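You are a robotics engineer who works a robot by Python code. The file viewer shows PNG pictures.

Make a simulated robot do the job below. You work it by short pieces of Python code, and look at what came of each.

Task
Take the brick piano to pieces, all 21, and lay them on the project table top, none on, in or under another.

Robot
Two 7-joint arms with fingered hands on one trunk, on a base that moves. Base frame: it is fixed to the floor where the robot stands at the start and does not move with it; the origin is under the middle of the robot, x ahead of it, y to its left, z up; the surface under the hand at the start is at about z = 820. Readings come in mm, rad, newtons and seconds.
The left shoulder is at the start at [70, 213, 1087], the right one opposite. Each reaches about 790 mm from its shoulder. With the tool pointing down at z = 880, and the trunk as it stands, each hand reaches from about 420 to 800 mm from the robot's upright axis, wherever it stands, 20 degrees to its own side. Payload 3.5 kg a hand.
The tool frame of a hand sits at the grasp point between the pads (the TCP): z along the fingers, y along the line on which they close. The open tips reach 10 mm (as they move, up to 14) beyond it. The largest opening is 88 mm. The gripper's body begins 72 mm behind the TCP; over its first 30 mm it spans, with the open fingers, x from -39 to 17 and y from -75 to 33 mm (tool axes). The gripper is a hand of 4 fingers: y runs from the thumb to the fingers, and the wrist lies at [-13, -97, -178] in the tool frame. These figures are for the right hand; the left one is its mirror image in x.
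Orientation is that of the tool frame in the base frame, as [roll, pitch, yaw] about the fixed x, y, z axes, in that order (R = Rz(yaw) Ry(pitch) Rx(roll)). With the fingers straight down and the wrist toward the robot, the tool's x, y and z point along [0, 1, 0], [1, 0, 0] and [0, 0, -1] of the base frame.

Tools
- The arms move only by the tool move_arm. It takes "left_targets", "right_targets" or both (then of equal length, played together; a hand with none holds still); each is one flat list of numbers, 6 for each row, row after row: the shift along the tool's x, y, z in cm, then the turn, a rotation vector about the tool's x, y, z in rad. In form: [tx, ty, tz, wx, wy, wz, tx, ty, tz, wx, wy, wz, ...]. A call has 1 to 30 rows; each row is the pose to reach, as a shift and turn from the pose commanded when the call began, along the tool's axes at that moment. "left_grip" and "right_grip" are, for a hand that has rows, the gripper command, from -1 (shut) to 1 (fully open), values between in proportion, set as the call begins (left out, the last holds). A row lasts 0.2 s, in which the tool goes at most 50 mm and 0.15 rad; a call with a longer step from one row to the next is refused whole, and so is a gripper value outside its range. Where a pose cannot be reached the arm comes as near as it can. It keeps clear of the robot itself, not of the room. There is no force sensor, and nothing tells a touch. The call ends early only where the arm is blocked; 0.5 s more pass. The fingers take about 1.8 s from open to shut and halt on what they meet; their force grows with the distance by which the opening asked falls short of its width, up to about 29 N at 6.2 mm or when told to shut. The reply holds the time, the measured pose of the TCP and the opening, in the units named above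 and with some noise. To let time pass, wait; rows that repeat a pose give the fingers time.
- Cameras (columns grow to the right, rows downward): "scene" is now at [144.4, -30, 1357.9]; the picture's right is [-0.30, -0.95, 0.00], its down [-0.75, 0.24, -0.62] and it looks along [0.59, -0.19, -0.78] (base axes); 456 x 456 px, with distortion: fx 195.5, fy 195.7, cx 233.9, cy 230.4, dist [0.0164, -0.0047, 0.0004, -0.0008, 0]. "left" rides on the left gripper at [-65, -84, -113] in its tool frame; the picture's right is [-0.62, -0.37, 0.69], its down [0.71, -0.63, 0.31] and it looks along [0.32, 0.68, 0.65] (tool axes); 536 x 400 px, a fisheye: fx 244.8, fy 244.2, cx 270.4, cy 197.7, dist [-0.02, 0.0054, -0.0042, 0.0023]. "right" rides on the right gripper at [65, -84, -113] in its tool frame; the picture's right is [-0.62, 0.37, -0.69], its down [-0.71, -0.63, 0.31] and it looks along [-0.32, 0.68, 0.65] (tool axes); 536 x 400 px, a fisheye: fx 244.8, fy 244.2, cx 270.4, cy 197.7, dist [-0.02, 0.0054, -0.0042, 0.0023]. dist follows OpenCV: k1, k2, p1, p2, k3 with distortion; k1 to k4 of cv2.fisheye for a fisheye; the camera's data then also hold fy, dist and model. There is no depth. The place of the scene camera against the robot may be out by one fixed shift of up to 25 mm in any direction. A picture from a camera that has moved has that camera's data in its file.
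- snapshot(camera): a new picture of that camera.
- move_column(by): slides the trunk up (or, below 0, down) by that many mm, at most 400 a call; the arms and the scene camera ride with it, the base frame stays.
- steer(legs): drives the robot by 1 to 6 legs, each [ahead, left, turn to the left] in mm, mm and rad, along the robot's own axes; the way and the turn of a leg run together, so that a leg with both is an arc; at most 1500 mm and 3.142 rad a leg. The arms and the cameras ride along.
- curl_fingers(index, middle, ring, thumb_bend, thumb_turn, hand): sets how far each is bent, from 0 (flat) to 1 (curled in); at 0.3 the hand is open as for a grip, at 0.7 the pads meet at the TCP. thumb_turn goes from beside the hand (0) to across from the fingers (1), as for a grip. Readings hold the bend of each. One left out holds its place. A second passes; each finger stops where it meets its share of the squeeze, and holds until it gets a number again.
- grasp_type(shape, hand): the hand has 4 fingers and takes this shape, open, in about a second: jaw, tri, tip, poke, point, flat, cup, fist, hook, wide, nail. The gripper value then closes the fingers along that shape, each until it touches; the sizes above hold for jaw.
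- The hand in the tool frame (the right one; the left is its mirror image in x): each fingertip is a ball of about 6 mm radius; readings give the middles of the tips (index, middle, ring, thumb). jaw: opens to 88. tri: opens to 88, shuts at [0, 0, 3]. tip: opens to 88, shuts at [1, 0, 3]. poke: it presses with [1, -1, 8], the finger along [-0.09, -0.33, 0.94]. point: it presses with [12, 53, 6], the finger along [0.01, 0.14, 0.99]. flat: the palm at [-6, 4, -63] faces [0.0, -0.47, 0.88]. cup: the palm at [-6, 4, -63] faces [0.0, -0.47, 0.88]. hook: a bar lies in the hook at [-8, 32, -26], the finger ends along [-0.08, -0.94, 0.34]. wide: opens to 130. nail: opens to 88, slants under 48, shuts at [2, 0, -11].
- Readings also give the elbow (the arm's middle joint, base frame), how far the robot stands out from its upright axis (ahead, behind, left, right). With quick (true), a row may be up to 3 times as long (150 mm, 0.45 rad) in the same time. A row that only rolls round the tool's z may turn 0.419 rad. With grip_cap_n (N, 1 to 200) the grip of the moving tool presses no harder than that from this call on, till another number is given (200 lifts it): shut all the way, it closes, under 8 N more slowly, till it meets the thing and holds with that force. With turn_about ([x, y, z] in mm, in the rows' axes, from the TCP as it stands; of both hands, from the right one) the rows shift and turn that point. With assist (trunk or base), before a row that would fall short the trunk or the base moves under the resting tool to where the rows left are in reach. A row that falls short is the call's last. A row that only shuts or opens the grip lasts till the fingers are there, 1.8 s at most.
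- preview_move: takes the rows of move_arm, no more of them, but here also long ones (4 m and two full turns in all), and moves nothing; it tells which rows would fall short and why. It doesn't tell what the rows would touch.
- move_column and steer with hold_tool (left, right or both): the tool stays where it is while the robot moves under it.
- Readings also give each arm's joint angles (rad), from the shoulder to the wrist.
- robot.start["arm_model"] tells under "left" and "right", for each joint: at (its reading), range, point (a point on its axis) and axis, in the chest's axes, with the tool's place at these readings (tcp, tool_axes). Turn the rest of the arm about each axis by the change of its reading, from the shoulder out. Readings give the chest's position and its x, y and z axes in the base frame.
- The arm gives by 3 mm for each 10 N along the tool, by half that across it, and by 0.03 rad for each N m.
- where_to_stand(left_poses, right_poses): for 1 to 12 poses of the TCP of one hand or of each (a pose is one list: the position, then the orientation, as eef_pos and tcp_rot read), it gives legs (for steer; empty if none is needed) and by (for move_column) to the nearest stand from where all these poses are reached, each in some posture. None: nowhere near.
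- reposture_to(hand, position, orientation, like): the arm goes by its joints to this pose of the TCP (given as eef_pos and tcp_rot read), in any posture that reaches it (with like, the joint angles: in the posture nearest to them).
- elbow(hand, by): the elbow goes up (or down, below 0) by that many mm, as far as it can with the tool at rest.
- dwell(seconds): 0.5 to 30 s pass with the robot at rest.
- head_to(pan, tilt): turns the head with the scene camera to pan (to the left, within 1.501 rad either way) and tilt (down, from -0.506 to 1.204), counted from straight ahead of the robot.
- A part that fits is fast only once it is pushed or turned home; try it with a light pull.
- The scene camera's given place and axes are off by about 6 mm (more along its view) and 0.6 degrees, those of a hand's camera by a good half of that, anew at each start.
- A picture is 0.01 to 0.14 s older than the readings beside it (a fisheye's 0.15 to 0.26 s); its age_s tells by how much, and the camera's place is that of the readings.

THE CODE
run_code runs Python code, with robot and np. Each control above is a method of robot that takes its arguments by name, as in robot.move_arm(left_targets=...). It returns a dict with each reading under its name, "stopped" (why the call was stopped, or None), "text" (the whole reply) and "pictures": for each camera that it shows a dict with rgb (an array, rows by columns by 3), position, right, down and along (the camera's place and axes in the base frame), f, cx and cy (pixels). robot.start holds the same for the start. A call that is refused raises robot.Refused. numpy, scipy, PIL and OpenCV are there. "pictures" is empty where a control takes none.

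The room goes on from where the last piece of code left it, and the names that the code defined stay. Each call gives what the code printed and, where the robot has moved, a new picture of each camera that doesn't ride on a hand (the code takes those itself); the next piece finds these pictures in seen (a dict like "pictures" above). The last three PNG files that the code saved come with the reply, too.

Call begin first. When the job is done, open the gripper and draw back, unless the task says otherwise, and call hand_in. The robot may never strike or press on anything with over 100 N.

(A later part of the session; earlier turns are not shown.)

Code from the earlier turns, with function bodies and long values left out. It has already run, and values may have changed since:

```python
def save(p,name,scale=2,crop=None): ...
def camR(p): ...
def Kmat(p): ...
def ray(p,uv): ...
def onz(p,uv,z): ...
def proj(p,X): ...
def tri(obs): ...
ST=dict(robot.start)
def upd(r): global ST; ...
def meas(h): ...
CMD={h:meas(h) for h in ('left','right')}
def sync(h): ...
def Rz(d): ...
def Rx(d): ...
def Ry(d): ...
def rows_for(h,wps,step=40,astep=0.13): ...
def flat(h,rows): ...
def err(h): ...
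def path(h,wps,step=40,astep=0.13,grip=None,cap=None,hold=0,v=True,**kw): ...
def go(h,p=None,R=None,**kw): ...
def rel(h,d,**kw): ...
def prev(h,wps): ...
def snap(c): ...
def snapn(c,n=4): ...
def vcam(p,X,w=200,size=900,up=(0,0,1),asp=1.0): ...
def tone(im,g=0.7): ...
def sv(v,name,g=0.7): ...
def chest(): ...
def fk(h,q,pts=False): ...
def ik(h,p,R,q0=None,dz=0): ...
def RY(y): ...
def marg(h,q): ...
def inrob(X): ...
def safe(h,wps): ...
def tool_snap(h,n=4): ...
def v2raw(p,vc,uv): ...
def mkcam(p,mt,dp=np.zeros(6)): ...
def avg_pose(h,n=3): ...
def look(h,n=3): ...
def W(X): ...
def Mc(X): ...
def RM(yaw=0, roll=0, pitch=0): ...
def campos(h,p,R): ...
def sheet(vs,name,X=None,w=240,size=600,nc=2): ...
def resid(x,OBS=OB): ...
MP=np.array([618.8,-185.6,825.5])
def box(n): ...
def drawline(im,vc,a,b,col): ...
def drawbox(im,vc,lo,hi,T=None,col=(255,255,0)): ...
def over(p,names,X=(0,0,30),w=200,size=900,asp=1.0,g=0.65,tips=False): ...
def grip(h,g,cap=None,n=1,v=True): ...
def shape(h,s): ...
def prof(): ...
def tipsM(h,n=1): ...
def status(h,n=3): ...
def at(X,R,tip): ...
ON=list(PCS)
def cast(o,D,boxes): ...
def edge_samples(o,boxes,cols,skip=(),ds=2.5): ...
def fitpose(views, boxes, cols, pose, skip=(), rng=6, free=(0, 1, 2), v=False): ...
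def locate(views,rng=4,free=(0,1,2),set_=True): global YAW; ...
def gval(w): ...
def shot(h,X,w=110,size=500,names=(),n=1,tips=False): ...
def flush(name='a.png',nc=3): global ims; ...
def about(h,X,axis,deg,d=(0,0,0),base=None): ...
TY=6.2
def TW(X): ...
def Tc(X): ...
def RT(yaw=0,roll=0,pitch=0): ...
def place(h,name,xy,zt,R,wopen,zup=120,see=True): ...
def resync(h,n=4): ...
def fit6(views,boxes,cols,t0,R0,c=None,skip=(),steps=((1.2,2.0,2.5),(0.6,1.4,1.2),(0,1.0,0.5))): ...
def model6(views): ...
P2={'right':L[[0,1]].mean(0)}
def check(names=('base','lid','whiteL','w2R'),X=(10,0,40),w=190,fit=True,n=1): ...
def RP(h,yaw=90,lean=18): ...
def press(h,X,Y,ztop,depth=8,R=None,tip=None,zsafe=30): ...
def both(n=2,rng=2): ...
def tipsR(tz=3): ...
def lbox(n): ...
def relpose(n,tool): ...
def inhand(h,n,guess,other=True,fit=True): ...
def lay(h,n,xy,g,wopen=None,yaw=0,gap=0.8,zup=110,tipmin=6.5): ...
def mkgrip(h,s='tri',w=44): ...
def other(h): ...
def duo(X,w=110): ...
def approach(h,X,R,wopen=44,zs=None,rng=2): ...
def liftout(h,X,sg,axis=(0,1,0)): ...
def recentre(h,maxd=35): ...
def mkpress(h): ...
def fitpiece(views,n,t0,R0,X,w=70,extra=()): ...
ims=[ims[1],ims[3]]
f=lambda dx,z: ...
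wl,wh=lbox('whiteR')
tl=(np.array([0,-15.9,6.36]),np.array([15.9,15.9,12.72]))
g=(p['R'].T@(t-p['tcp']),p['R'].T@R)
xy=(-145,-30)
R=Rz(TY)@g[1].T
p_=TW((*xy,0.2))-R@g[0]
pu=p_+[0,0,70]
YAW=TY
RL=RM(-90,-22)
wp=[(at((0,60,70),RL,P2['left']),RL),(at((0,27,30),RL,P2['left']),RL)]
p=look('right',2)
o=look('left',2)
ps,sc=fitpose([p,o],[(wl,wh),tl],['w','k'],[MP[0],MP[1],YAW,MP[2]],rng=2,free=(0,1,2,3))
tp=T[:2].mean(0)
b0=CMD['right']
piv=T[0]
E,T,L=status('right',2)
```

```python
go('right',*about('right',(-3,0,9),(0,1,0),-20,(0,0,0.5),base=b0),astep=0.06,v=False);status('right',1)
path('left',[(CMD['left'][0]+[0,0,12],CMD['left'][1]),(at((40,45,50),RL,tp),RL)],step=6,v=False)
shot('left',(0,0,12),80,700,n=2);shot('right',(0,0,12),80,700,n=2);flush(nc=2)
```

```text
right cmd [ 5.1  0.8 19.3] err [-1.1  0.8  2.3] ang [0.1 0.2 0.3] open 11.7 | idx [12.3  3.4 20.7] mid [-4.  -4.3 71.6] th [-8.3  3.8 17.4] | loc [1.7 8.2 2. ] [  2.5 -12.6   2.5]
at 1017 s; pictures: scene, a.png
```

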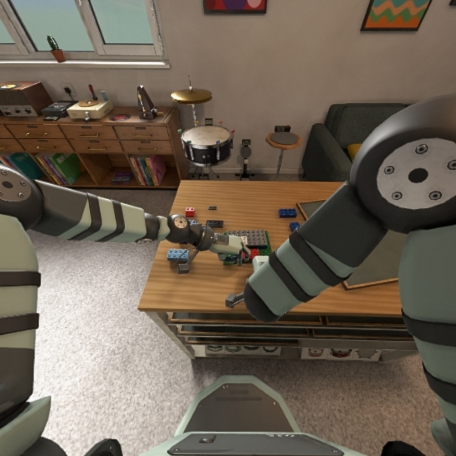

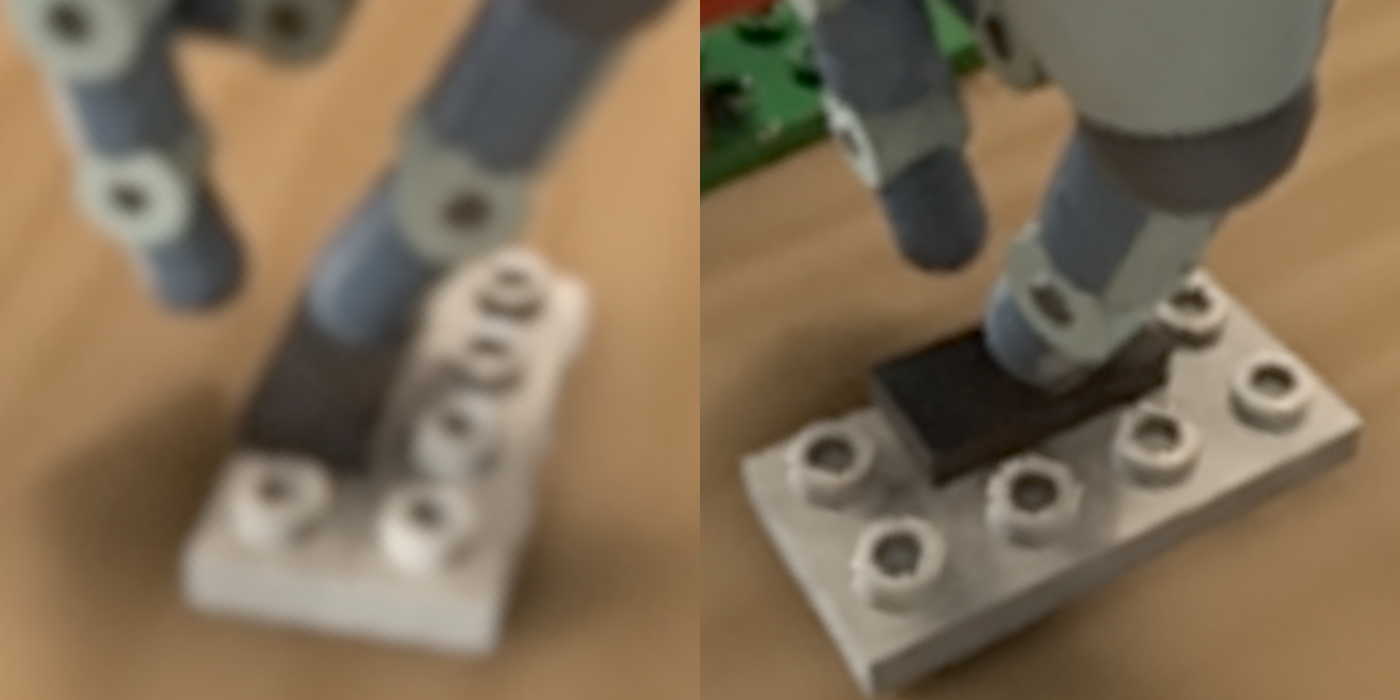

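```python
rel('right',(0,0,14),step=3,v=False)
go('right',W((0,-8,45)),RM(0,0,-3),v=False,grip=gval(42),cap=200)
go('left',at((20,55,45),RL,tp),RL,v=False);resync('left',1);resync('right',2)
def loc_pair(rng=2,show=True):
    global YAW
    p=look('right',2);o=look('left',2)
    ps,sc=fitpose([p,o],[(wl,wh),tl],['w','k'],[MP[0],MP[1],YAW,MP[2]],rng=rng);print(Mc([ps[0],ps[1],ps[3]]),ps[2]-YAW,sc)
    MP[0],MP[1],YAW=ps[:3]
    if show:
      for v in (p,o):
        vc=vcam(v,W((0,0,8)),90,700);im=np.ascontiguousarray(tone(vc['rgb'],0.6));drawbox(im,vc,wl,wh);drawbox(im,vc,*tl);ims.append(im)
    return p,o
loc_pair(16);flush(nc=2)
```

```text
[-9.1  2.6  0. ] -5.664362402580652 0.4865417037457452
at 1023 s; pictures: scene, a.png
```

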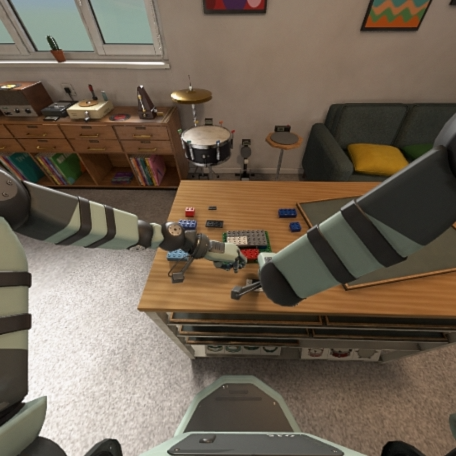

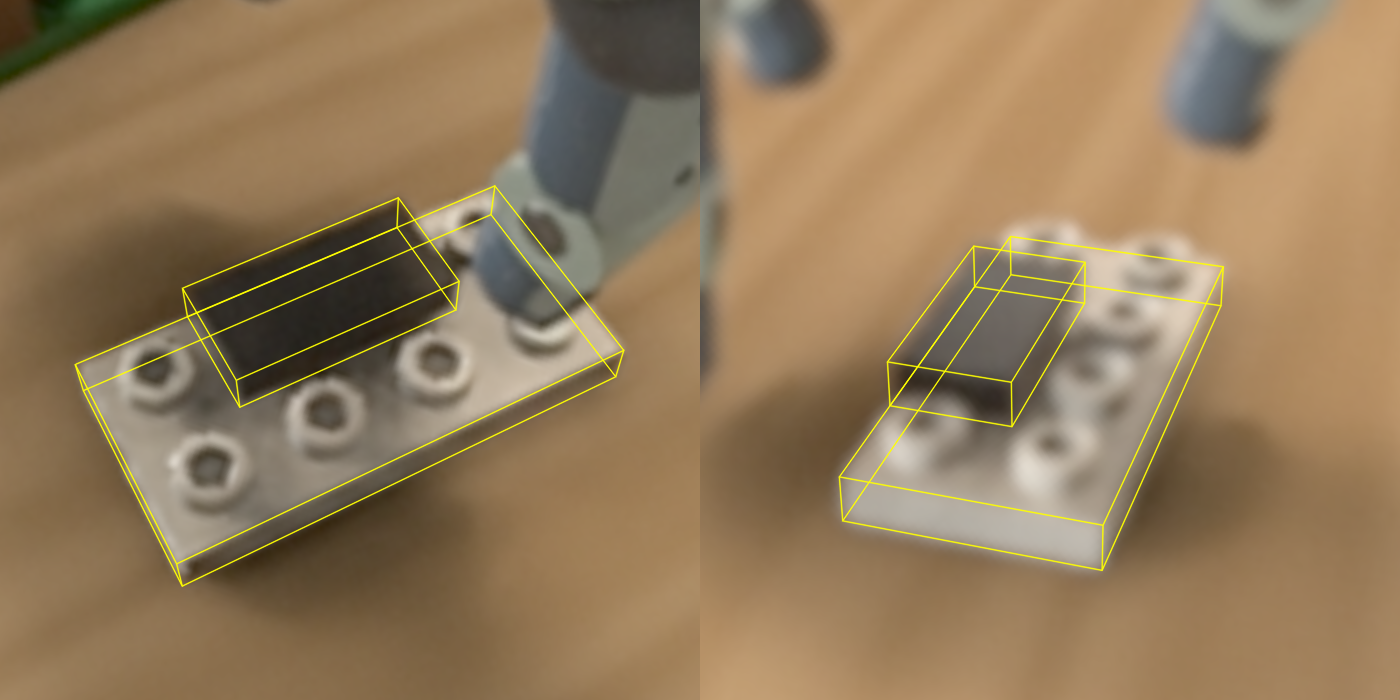

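```python
R=RM(0,0,-2)
go('right',at((0,-2,18),R,(0,0,3)),R,step=6,v=False,grip=gval(40));E,T,L=status('right',3)
go('right',at(np.array((0,-2,7.8))-E,R,(0,0,3)),R,step=3,v=False);status('right',2)
grip('right',gval(22),cap=200,n=3);E,T,L=status('right',2);duo((0,0,10),80)
upd(robot.curl_fingers(hand='left',index=0.6,middle=0.6));upd(robot.curl_fingers(hand='left',index=0.68,middle=0.68));upd(robot.dwell(seconds=1.5));print(ST['left_fingertips'])
tp=np.array(ST['left_fingertips'])[:2].mean(0)
loc_pair(2,False)
RL=RM(-90,-22)
go('left',at((0,26,30),RL,tp),RL,step=10,v=False);resync('left',3)
go('left',at((0,25.5,11),RL,tp),RL,step=3,v=False);status('left',2);status('right',2);duo((0,0,10),80);flush(nc=2)
```

```text
right cmd [-0.1 -2.  21. ] err [ 0.3  1.6 -0.5] ang [-0.3 -0.5  0.3] open 39.3 | idx [26.1  0.1 18.1] mid [-4.1 -7.4 60.9] th [-26.7  -0.9  16.1] | loc [ 0.4 25.8  3.5] [ -0.3 -27.    3.2]
right cmd [-0.4 -3.6 11.3] err [-0.5  1.7 -1.3] ang [-0.3 -0.3  0.3] open 39.9 | idx [25.  -1.3  7.5] mid [-5.  -8.8 50.4] th [-27.8  -1.5   7.1] | loc [ 0.4 25.8  3.5] [  0.6 -27.    1.8]
right grip -0.5 open 21.5 tips [[1.1, 14.0, 2.8], [-7.1, -3.1, -46.7], [-21.1, -6.2, -51.3], [-0.5, -15.9, 1.2]] bend [0.63, 0.99, 1.0, 0.6, 1.0] None
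right cmd [-0.4 -3.6 11.3] err [1.  1.7 2.7] ang [-0.1 -0.3  0.4] open 21.6 | idx [17.  -1.6 11.2] mid [-4.2 -8.4 58.9] th [-15.3  -2.1  11.9] | loc [ 0.1 16.3  3.4] [ -0.1 -15.9   1.5]
[[-5.2, 8.1, 3.9], [9.4, 8.2, 3.5], [21.3, -6.1, -45.9], [-4.9, -2.0, -34.8]]
[-2.7 -0.1  0. ] 4.032238868022773 0.3816465456549226
left cmd [-2.1 34.4 11.4] err [-0.2 -0.2  4.5] ang [-0.5 -0.4  0.1] open 24.0 | idx [-7.5 25.8 17.1] mid [ 7.5 25.7 16.1] th [-7.5 49.4 47.2] | loc [-5.2  8.2  2.1] [ -4.9  -2.  -34.8]
right cmd [ 2.1 -3.6 11.3] err [2.4 2.3 3.2] ang [-0.2 -0.1  0.1] open 22.4 | idx [21.1 -2.5 11.7] mid [-0.2 -7.8 54.7] th [-13.2  -0.   10.4] | loc [-0.1 16.6  3.4] [  0.1 -17.9   3.4]
at 1046 s; pictures: scene, a.png
```

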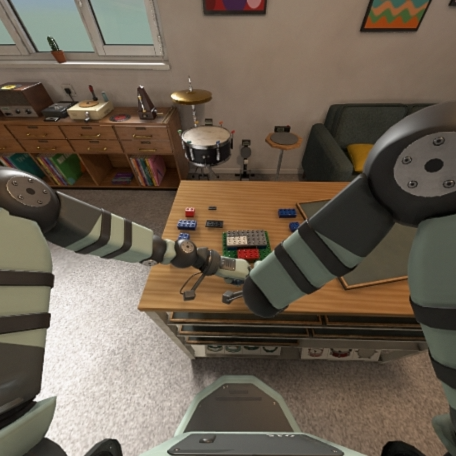

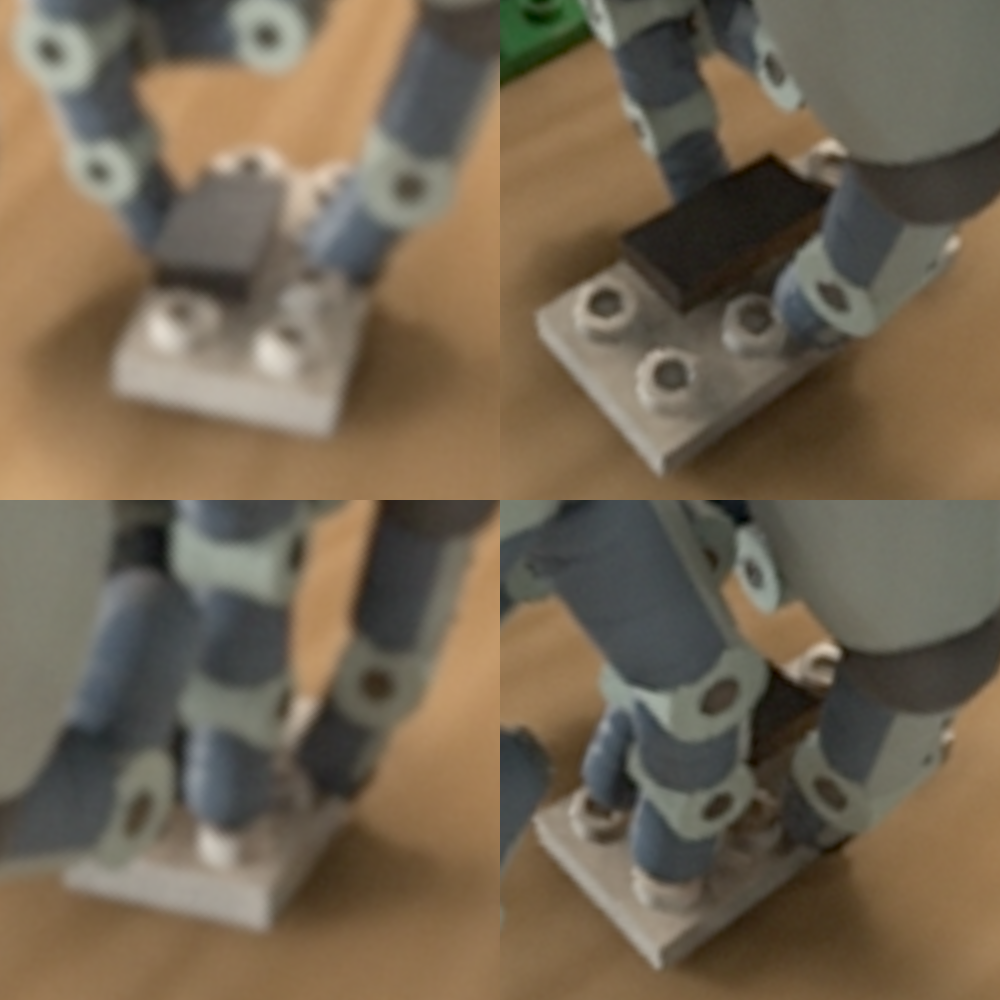

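```python
rel('right',(0,0,3),step=3,v=False,grip=gval(30));upd(robot.dwell(seconds=0.5));resync('right',3)
R=RM(0,0,6)
go('right',at((3.5,-2,10.3),R,(0,0,3)),R,step=3,astep=0.06,v=False);status('right',2);duo((0,0,10),80)
grip('right',gval(14),cap=200,n=3);E,T,L=status('right',3);status('left',1);duo((0,0,10),80);flush(nc=2)
```

```text
right cmd [ 3.8 -2.  13.3] err [0.2 0.4 0.2] ang [ 0.1 -0.1 -0. ] open 31.2 | idx [24.8 -1.9  9. ] mid [ 5.5 -8.6 53.9] th [-17.4  -1.4  12.4] | loc [-0.3 21.1  2.4] [  0.2 -21.2   3.3]
right grip -0.6818181818181819 open 16.1 tips [[-0.4, 13.3, 3.1], [-7.9, -3.7, -47.9], [-21.4, -5.1, -53.2], [0.7, -12.7, 2.5]] bend [0.64, 0.99, 1.0, 0.61, 1.0] None
right cmd [ 3.8 -2.  13.3] err [0.8 0.6 2.3] ang [ 0.2 -0.2 -0.2] open 17.2 | idx [18.7 -0.6 11.1] mid [ 7.2 -8.7 64.4] th [-8.3 -0.7 14.3] | loc [ 0.8 14.5  3.1] [  0.6 -12.8   2.6]
left cmd [-2.1 34.4 11.4] err [-1.1 -0.7  2.6] ang [-0.3 -0.2 -0.1] open 24.3 | idx [-8.  24.9 13.8] mid [ 7.1 25.2 16.6] th [-8.2 48.8 45.4] | loc [-4.8  8.1  3.5] [ -4.9  -2.  -34.8]
at 1057 s; pictures: scene, a.png
```

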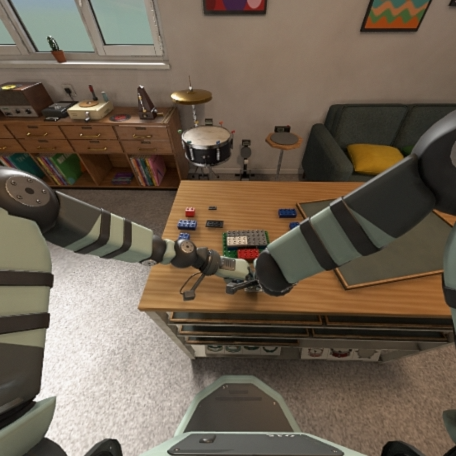

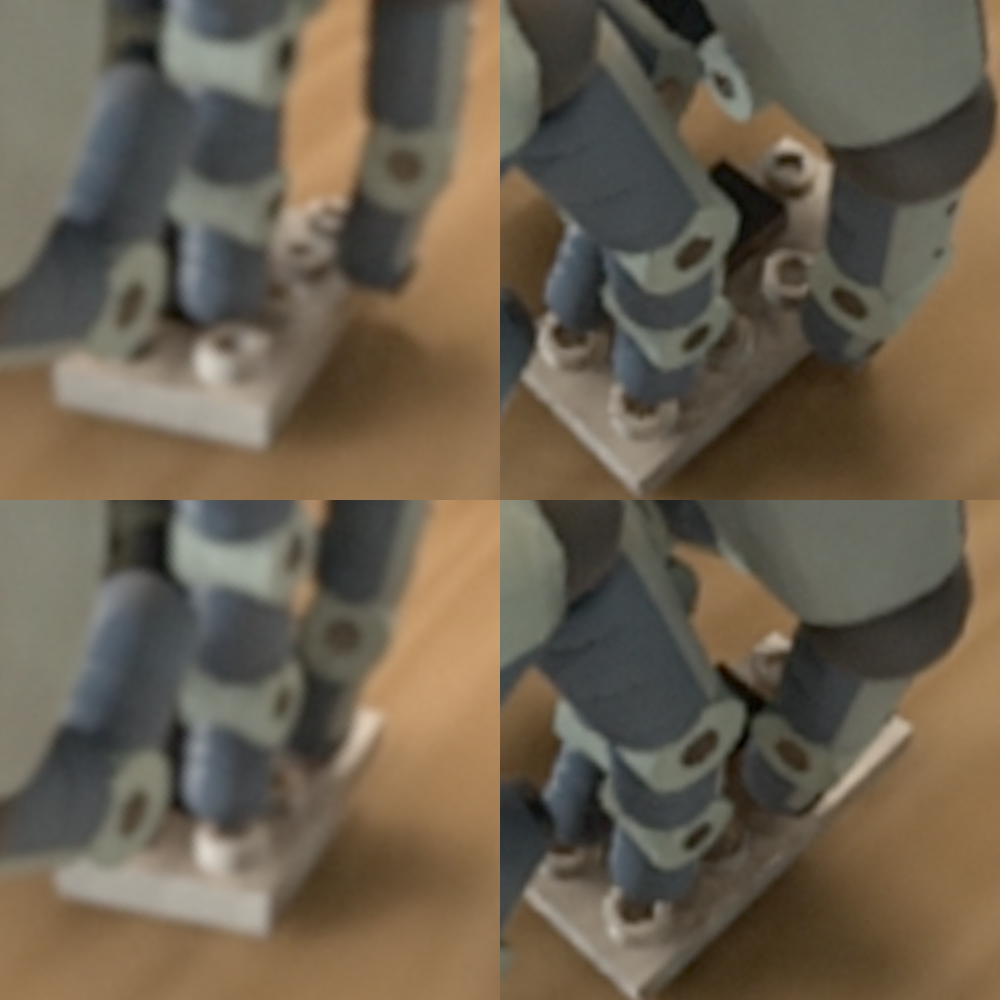

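```python
rel('right',(0,0,-1.5),v=False);rel('left',(0,0,-2),v=False)
grip('right',gval(5),cap=200,n=3);E,T,L=status('right',2);duo((0,0,10),80)
b0=CMD['right'];piv=T[3]
for a in (-7,-14):
    go('right',*about('right',piv,(0,1,0),a,(0,0,0),base=b0),astep=0.06,v=False);print(a);status('right',1);duo((0,0,10),80)
flush(nc=2)
```

```text
right grip -0.8863636363636364 open 15.0 tips [[-1.0, 12.2, 2.1], [-6.8, -1.8, -50.1], [-21.3, -3.0, -55.4], [1.3, -12.5, 2.1]] bend [0.64, 1.0, 1.0, 0.62, 1.0] None
right cmd [ 3.8 -2.  11.8] err [ 1.8 -0.3  4.2] ang [ 0.1 -0.2 -0.3] open 15.0 | idx [17.5 -3.4 12.6] mid [ 8.9 -9.2 66. ] th [-7.  -1.  15.1] | loc [-1.  12.2  2.1] [  1.3 -12.5   2.1]
-7
right cmd [ 4.1 -2.  13.1] err [ 2.  -0.4  7.6] ang [ 0.5 -0.4 -0.1] open 5.9 | idx [14.6 -2.3 17.7] mid [  2.3 -10.9  60.9] th [ 2.  -2.3 20.2] | loc [0.1 8.4 3.2] [ 0.1 -4.2  0.4]
-14
right cmd [ 4.3 -2.  14.5] err [ 3.5 -0.8  9.6] ang [ 0.3 -0.4 -0.2] open 5.3 | idx [16.6 -2.8 22.2] mid [ -0.9 -11.3  63.5] th [-0.4 -2.1 20.2] | loc [0.1 8.4 3.2] [ 0.7 -8.7  2.7]
at 1067 s; pictures: scene, a.png
```

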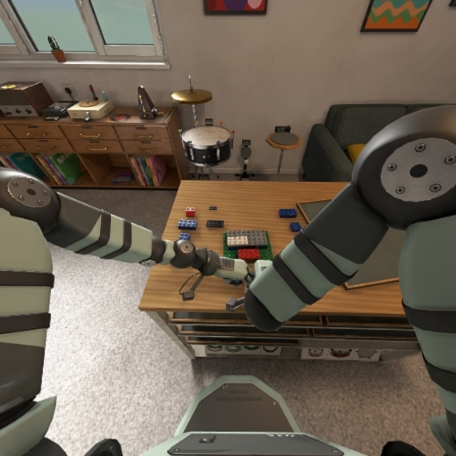

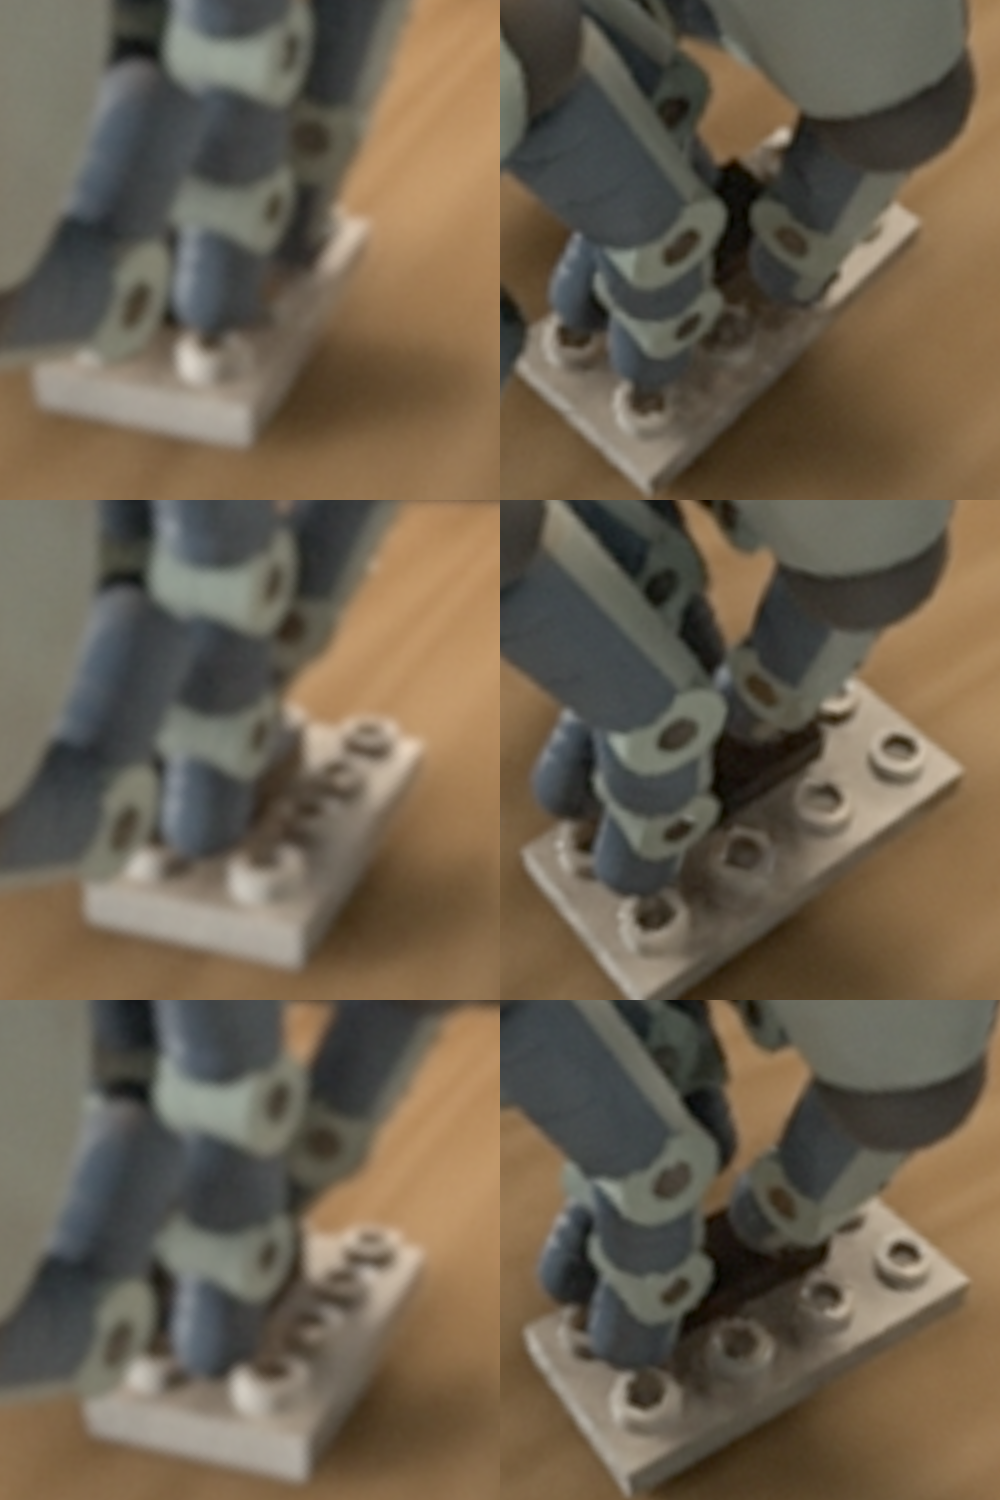

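```python
rel('right',(0,0,22),step=3,v=False);grip('right',gval(26),n=2,v=False)
rel('left',(0,0,22),step=3,v=False)
go('right',W((0,-8,45)),RM(0,0,10),v=False)
go('left',at((20,55,45),RL,tp),RL,v=False);resync('left',1);resync('right',2)
loc_pair(12);flush('b.png',nc=2)
R=RM(0,0,17)
go('right',at((7.5,0,22),R,(0,0,3)),R,step=6,v=False,grip=gval(23));E,T,L=status('right',4)
go('right',at(np.array((7.5,0,12.3))-E,R,(0,0,3)),R,step=3,v=False);status('right',2);duo((3,0,10),70)
grip('right',gval(6),cap=20,n=3);E,T,L=status('right',3);duo((3,0,10),70);flush(nc=2)
```

```text
[-8.2  1.9  0. ] -1.7407248783600933 0.5079759811163737
right cmd [ 8.4  0.  24.9] err [ 0.4  0.4 -0. ] ang [-0.4  0.2 -0.3] open 20.3 | idx [24.5  0.3 15.3] mid [17.9 -7.5 64.2] th [-9.8  1.2 27. ] | loc [ 0.  17.9  4.4] [  0.6 -18.3   3.4]
right cmd [ 8.  -0.4 15.2] err [-0.4  1.3  0.7] ang [-0.4  0.2 -0.3] open 23.5 | idx [22.9  0.7  8.1] mid [16.8 -7.1 55.3] th [-10.9   1.5  18.1] | loc [ 0.  16.9  2.9] [  0.6 -18.3   3.4]
right grip -0.8636363636363636 open 7.1 tips [[0.9, 7.5, 3.8], [-6.8, -3.1, -45.1], [-21.3, -3.9, -52.3], [0.2, -9.0, 2.1]] bend [0.68, 0.97, 0.99, 0.67, 1.0] None
right cmd [ 8.  -0.4 15.2] err [0.5 0.2 0.6] ang [-0.3  0.2 -0.3] open 6.6 | idx [15.3  0.8 10.2] mid [19.8 -6.9 60.9] th [-0.7 -0.  16.5] | loc [1.1 8.2 3.3] [ 0.2 -9.   2.1]
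at 1088 s; pictures: scene, b.png, a.png
```

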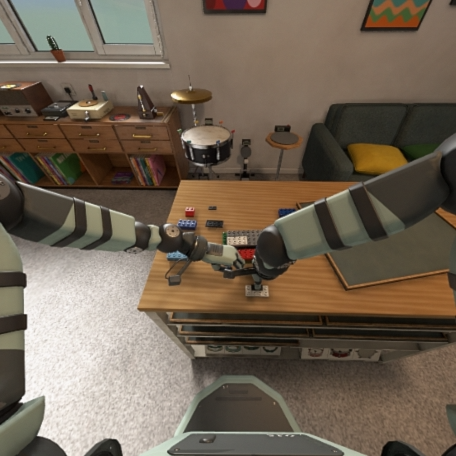

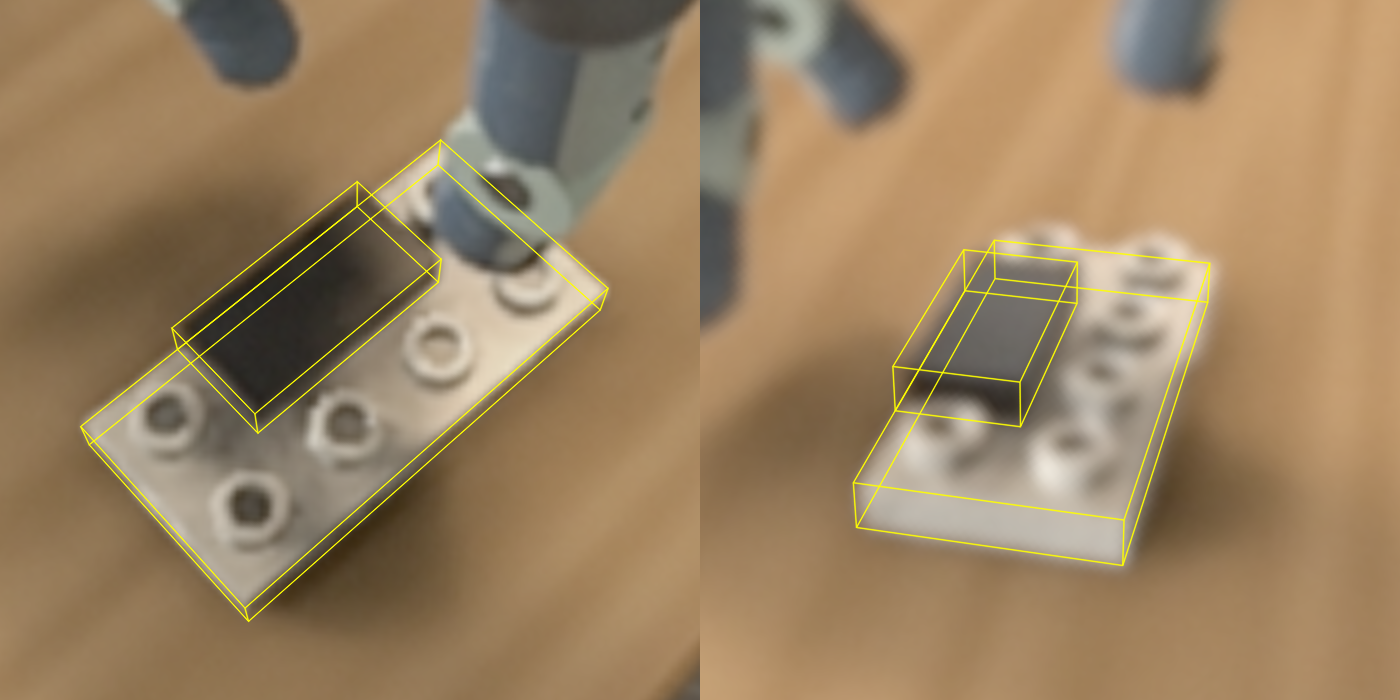

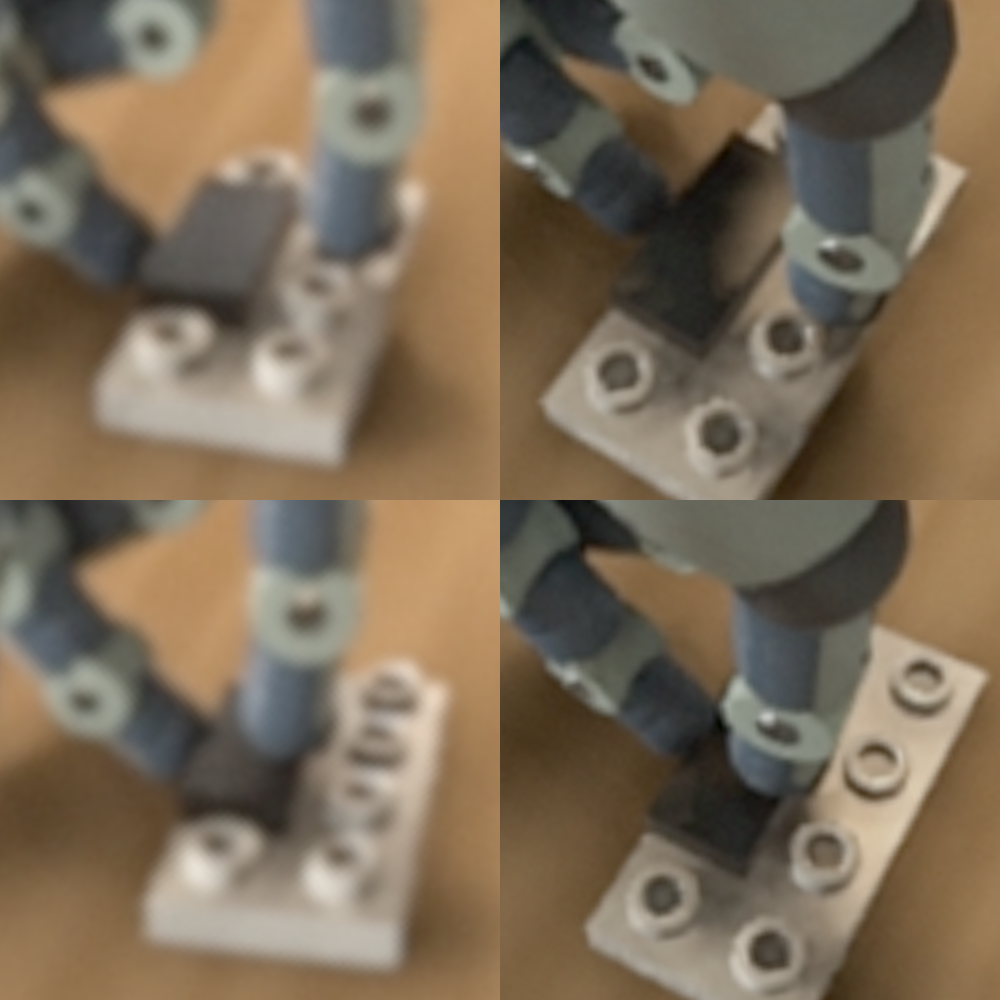

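```python
loc_pair(8,False)
upd(robot.curl_fingers(hand='left',index=0.6,middle=0.6));upd(robot.curl_fingers(hand='left',index=0.68,middle=0.68));upd(robot.dwell(seconds=1.5));print(ST['left_fingertips'])
tp=np.array(ST['left_fingertips'])[:2].mean(0)
RL=RM(-90,-22)
go('left',at((0,26,30),RL,tp),RL,step=10,v=False);resync('left',3)
go('left',at((0,25.5,11),RL,tp),RL,step=3,v=False);status('left',2);E,T,L=status('right',2);duo((3,0,10),70)
b0=CMD['right'];piv=np.array([19,0,9.])
for a in (6,13):
    go('right',*about('right',piv,(0,1,0),a,(0,0,0),base=b0),astep=0.06,v=False);print(a);status('right',1);duo((3,0,10),70)
flush(nc=2)
```

```text
[-5.2  0.2  0. ] 2.968833241427383 0.47725580654534866
[[-5.6, 8.8, 3.8], [8.9, 8.0, 4.5], [21.3, -6.1, -45.9], [-4.9, -2.0, -34.8]]
left cmd [-1.7 34.8 11.7] err [-0.7 -1.5  5. ] ang [-0.3 -0.4  0.1] open 24.2 | idx [-7.6 24.9 16.9] mid [ 7.2 24.6 16.1] th [-7.5 48.5 48.1] | loc [-5.3  7.9  3. ] [ -4.9  -2.  -34.8]
right cmd [13.2 -1.3 15.2] err [-0.1 -0.6  1.5] ang [-0.4  0.1 -0.2] open 6.2 | idx [18.9 -0.9 11.3] mid [23.  -9.1 60. ] th [ 3.  -2.1 17.4] | loc [1.4 7.1 3.4] [-0.7 -9.8  2.2]
6
right cmd [13.8 -1.3 15.8] err [-0.4  0.2  1.3] ang [-0.  -0.2 -0.3] open 2.3 | idx [18.8 -0.7 10.9] mid [25.6 -8.  55.5] th [ 2.9 -1.6 18.6] | loc [0.8 7.3 3.7] [ -1.1 -10.2   2.7]
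13
right cmd [14.7 -1.3 16.3] err [-1.7 -0.2  0.5] ang [-0.1  0.5 -0.3] open 1.8 | idx [17.4 -1.   9.9] mid [30.2 -8.3 53.2] th [ 3.5 -2.  18.5] | loc [0.8 7.3 3.7] [-1.1 -9.   3.3]
at 1107 s; pictures: scene, a.png
```

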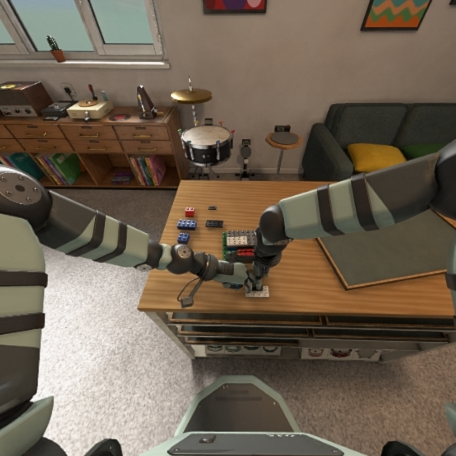

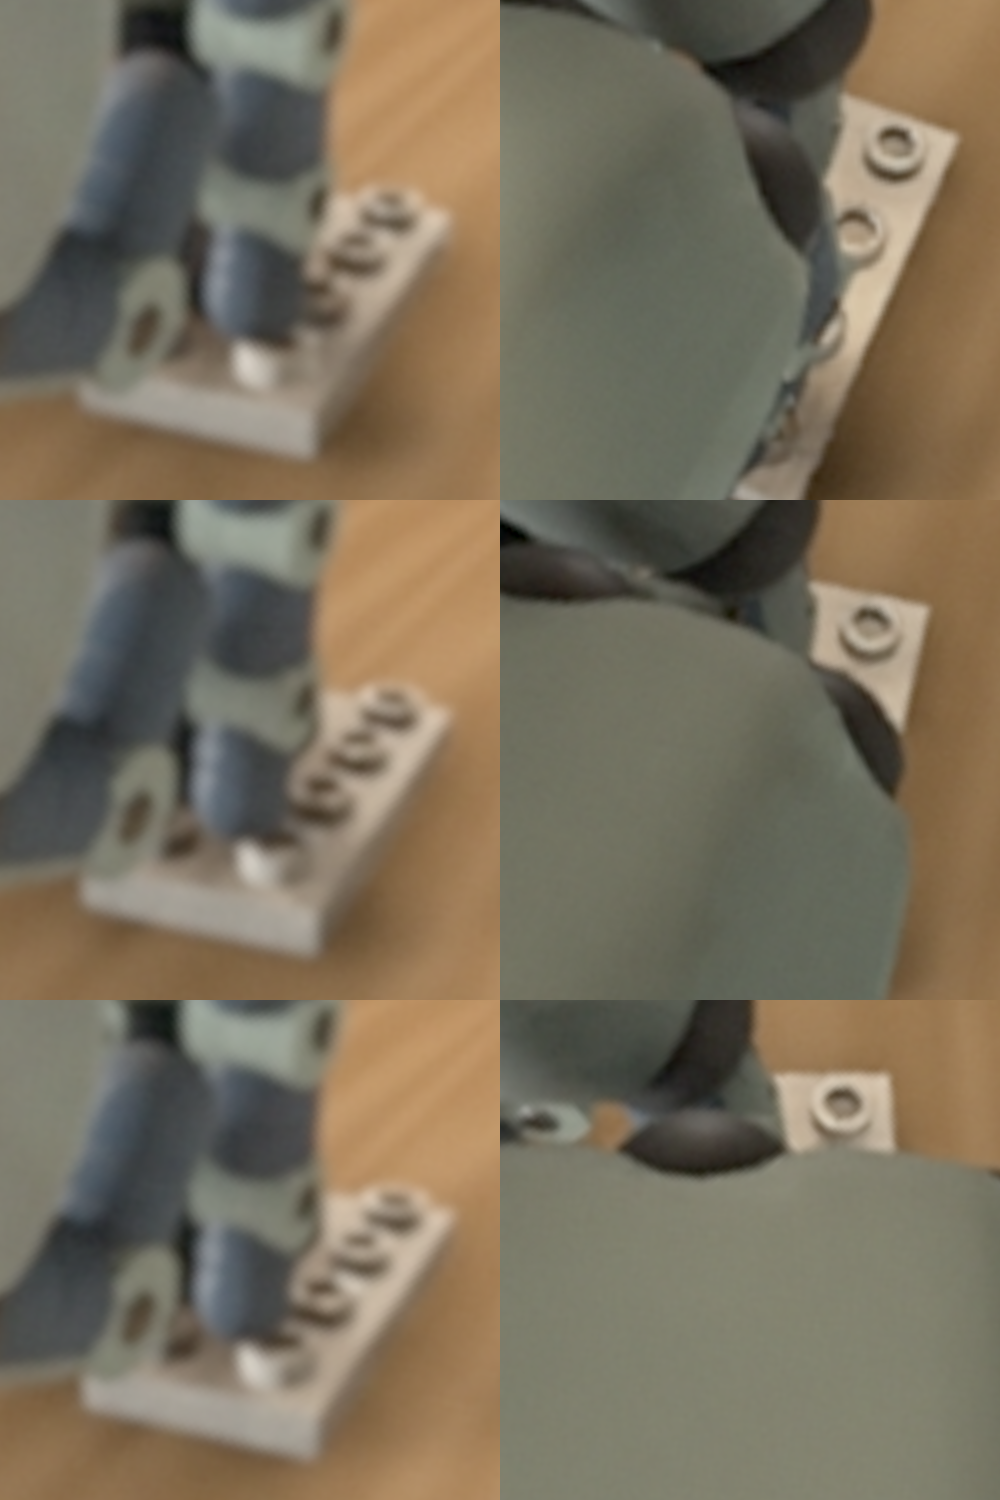

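```python
path('left',[(CMD['left'][0]+[0,0,12],CMD['left'][1]),(at((60,60,40),RL,tp),RL)],step=6,v=False)
shot('left',(3,0,12),70,700,n=2);shot('right',(3,0,12),70,700,n=2,tips=True);status('right');flush(nc=2)
```

```text
right cmd [14.7 -1.3 16.3] err [-0.8  0.4  0.1] ang [-0.3  0.4 -0.2] open 4.3 | idx [18.3 -0.4  9.5] mid [31.  -7.6 52.9] th [ 4.7 -1.1 18.9] | loc [0.8 7.3 3.7] [-0.8 -9.1  2.5]
at 1114 s; pictures: scene, a.png
```

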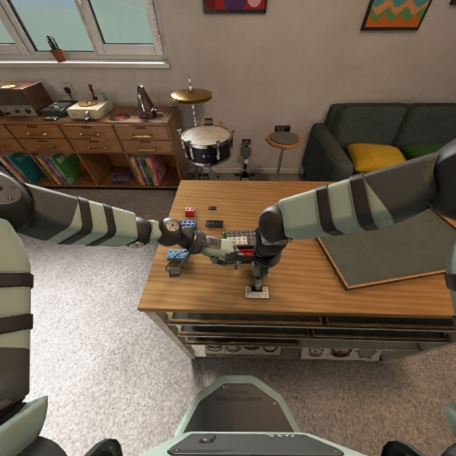

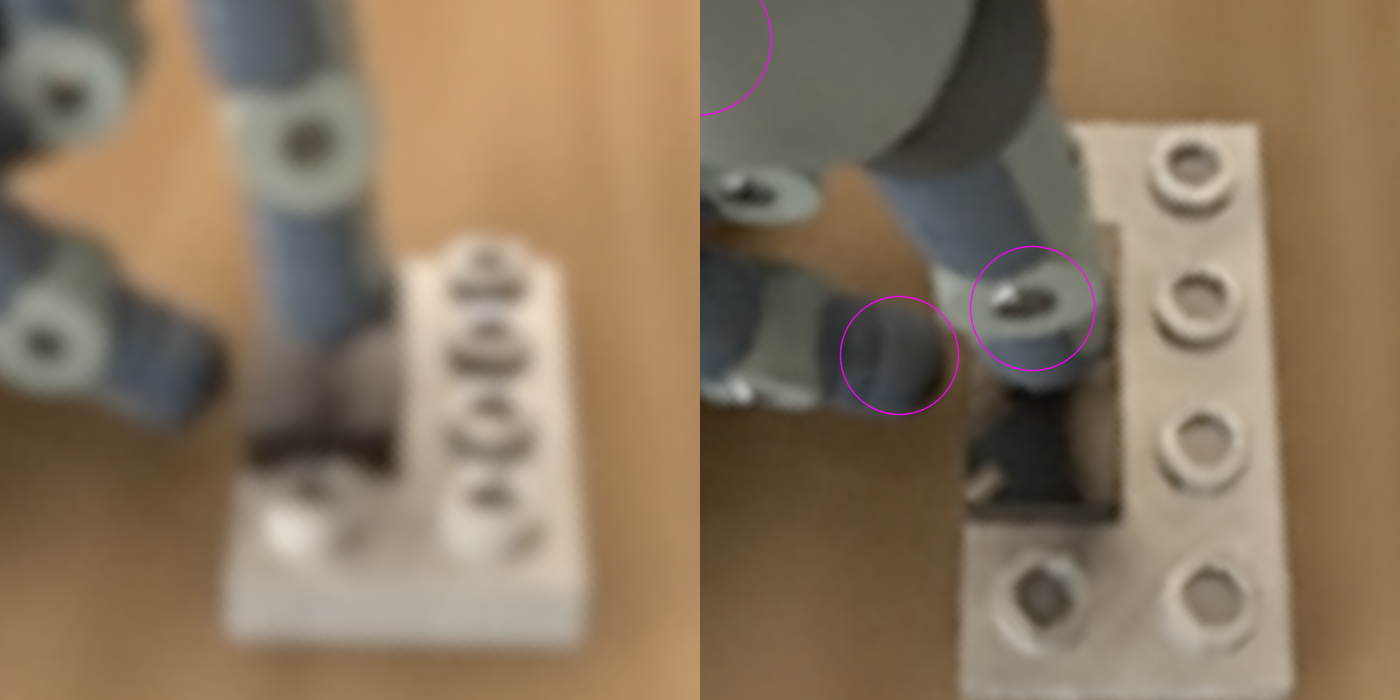

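```python
rel('right',(0,0,15),step=3,v=False);grip('right',gval(24),n=2,v=False,cap=200)
go('right',W((8,-3,40)),RM(0,0,8),v=False);resync('left',1);resync('right',2)
loc_pair(6,False)
upd(robot.curl_fingers(hand='left',index=0.6,middle=0.6));upd(robot.curl_fingers(hand='left',index=0.68,middle=0.68));upd(robot.dwell(seconds=1.5))
tp=np.array(ST['left_fingertips'])[:2].mean(0);RL=RM(-90,-22)
go('left',at((0,26,32),RL,tp),RL,step=10,v=False);resync('left',3)
go('left',at((0,25.5,11),RL,tp),RL,step=3,v=False);status('left',2)
loc_pair(2,False)
R=RM(0,0,13)
go('right',at((8.5,0,20),R,(0,0,3)),R,step=6,v=False);E,T,L=status('right',4)
go('right',at(np.array((8.5,0,11.0))-E,R,(0,0,3)),R,step=3,v=False);status('right',3);duo((3,0,10),70)
grip('right',gval(6),cap=22,n=3);E,T,L=status('right',3);duo((3,0,10),70);flush(nc=2)
```

```text
[-3.4  0.4  0. ] 0.23531577926361003 0.4416840034245979
left cmd [-1.5 34.3 11.8] err [0.3 0.6 5.2] ang [-0.5 -0.1  0.1] open 24.1 | idx [-5.9 25.7 16.9] mid [ 8.3 26.2 17.4] th [-6.2 50.1 48.4] | loc [-4.7  8.5  3.6] [ -4.9  -2.  -34.8]
[-0.5  0.3  0. ] 1.1552345217441786 0.3225553328161074
right cmd [ 9.2 -0.  22.9] err [0.1 0.2 1.4] ang [ 0.1  0.  -0.5] open 22.3 | idx [25.6 -0.9 16.4] mid [15.5 -7.  63.5] th [-10.4  -0.2  25.3] | loc [-1.  17.7  4. ] [ -0.6 -19.4   3.4]
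right cmd [ 9.1 -0.2 12.6] err [0.6 1.4 1.6] ang [ 0.1 -0.1 -0.5] open 24.1 | idx [26.   1.2  7.6] mid [15.9 -6.3 53.9] th [-10.    0.7  15.2] | loc [ 0.1 17.4  2.7] [ -0.6 -19.4   3.4]
right grip -0.8636363636363636 open 8.4 tips [[0.3, 9.8, 2.7], [-6.0, -2.6, -47.1], [-21.0, -4.6, -52.4], [0.2, -15.4, 2.7]] bend [0.66, 0.99, 1.0, 0.64, 1.0] None
right cmd [ 9.1 -0.2 12.6] err [0.8 1.5 1.4] ang [ 0.2  0.  -0.5] open 9.2 | idx [18.7  2.1  8.7] mid [19.2 -5.5 61.8] th [-5.7  1.6 14.8] | loc [0.8 9.8 3.2] [  0.2 -15.4   2.7]
at 1144 s; pictures: scene, a.png
```

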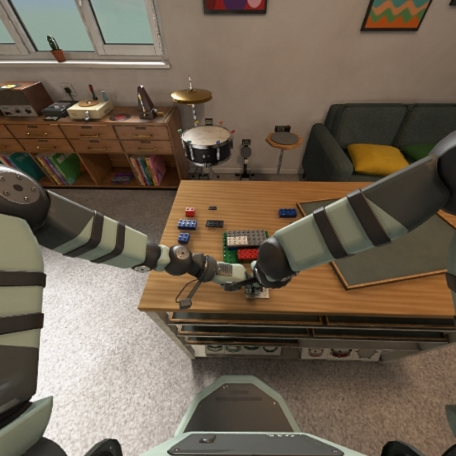

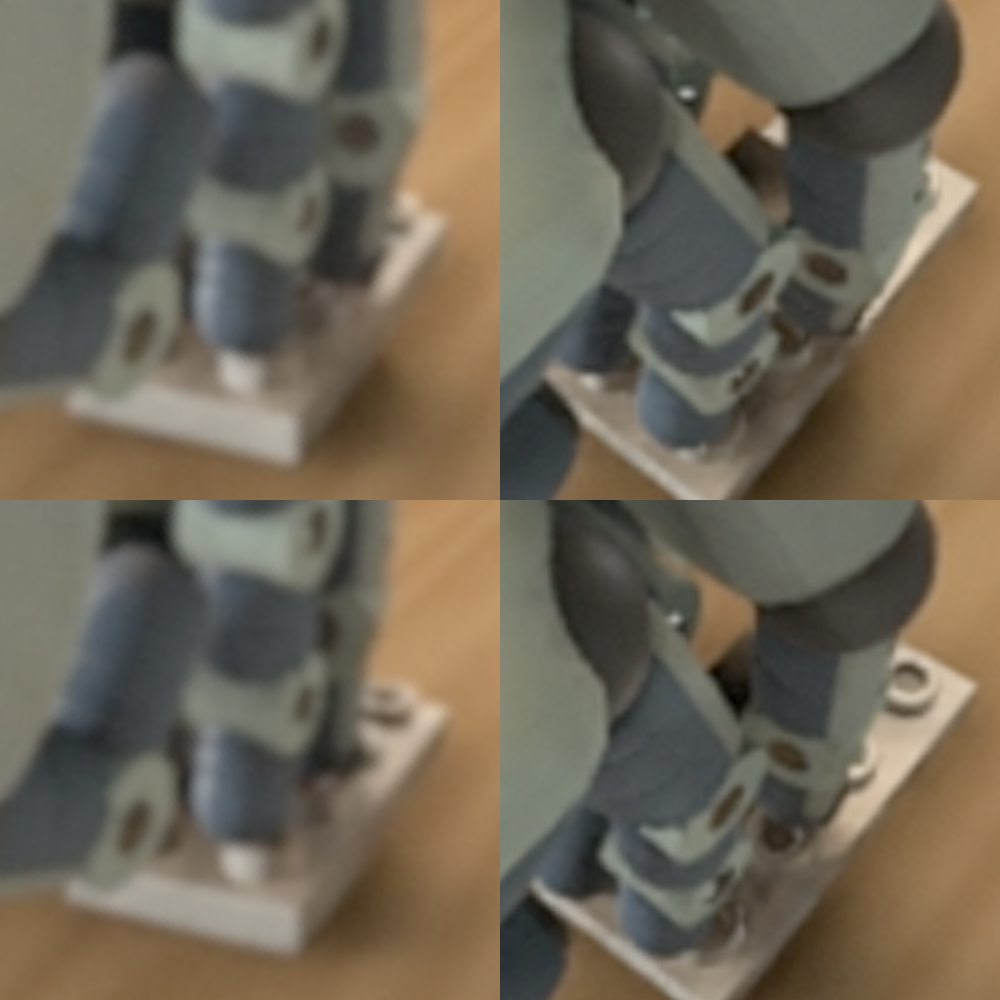

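```python
b0=CMD['right'];piv=np.array([-4,0,12.])
for a in (-7,-14,-21):
    go('right',*about('right',piv,(0,1,0),a,(0,0,0),base=b0),astep=0.07,v=False);print(a);status('right',1);duo((3,0,10),70)
flush(nc=2)
```

```text
-7
right cmd [ 8.9 -0.2 14.2] err [-1.2  1.7  1.8] ang [ 0.3  0.  -0. ] open 9.4 | idx [17.1  2.9 12. ] mid [11.2 -5.4 64.7] th [-7.9 -1.6 15.1] | loc [1.4 9.8 3. ] [ -3.1 -15.4   2.5]
-14
right cmd [ 8.6 -0.2 15.7] err [-2.   1.4  2.5] ang [-0.3  0.3 -0.1] open 9.5 | idx [16.4  2.5 15.3] mid [ 4.2 -5.2 67. ] th [-8.8 -2.  15.5] | loc [1.4 9.8 3. ] [ -3.1 -15.4   2.5]
-21
right cmd [ 8.  -0.2 17.2] err [-0.8  1.6  1.1] ang [ 0.2  0.  -0.2] open 6.4 | idx [ 8.   4.3 18.1] mid [-2.7 -5.3 61.4] th [ 1.  -1.2 17.1] | loc [2.9 0.8 0.3] [-2.6 -6.3  0.3]
at 1152 s; pictures: scene, a.png
```

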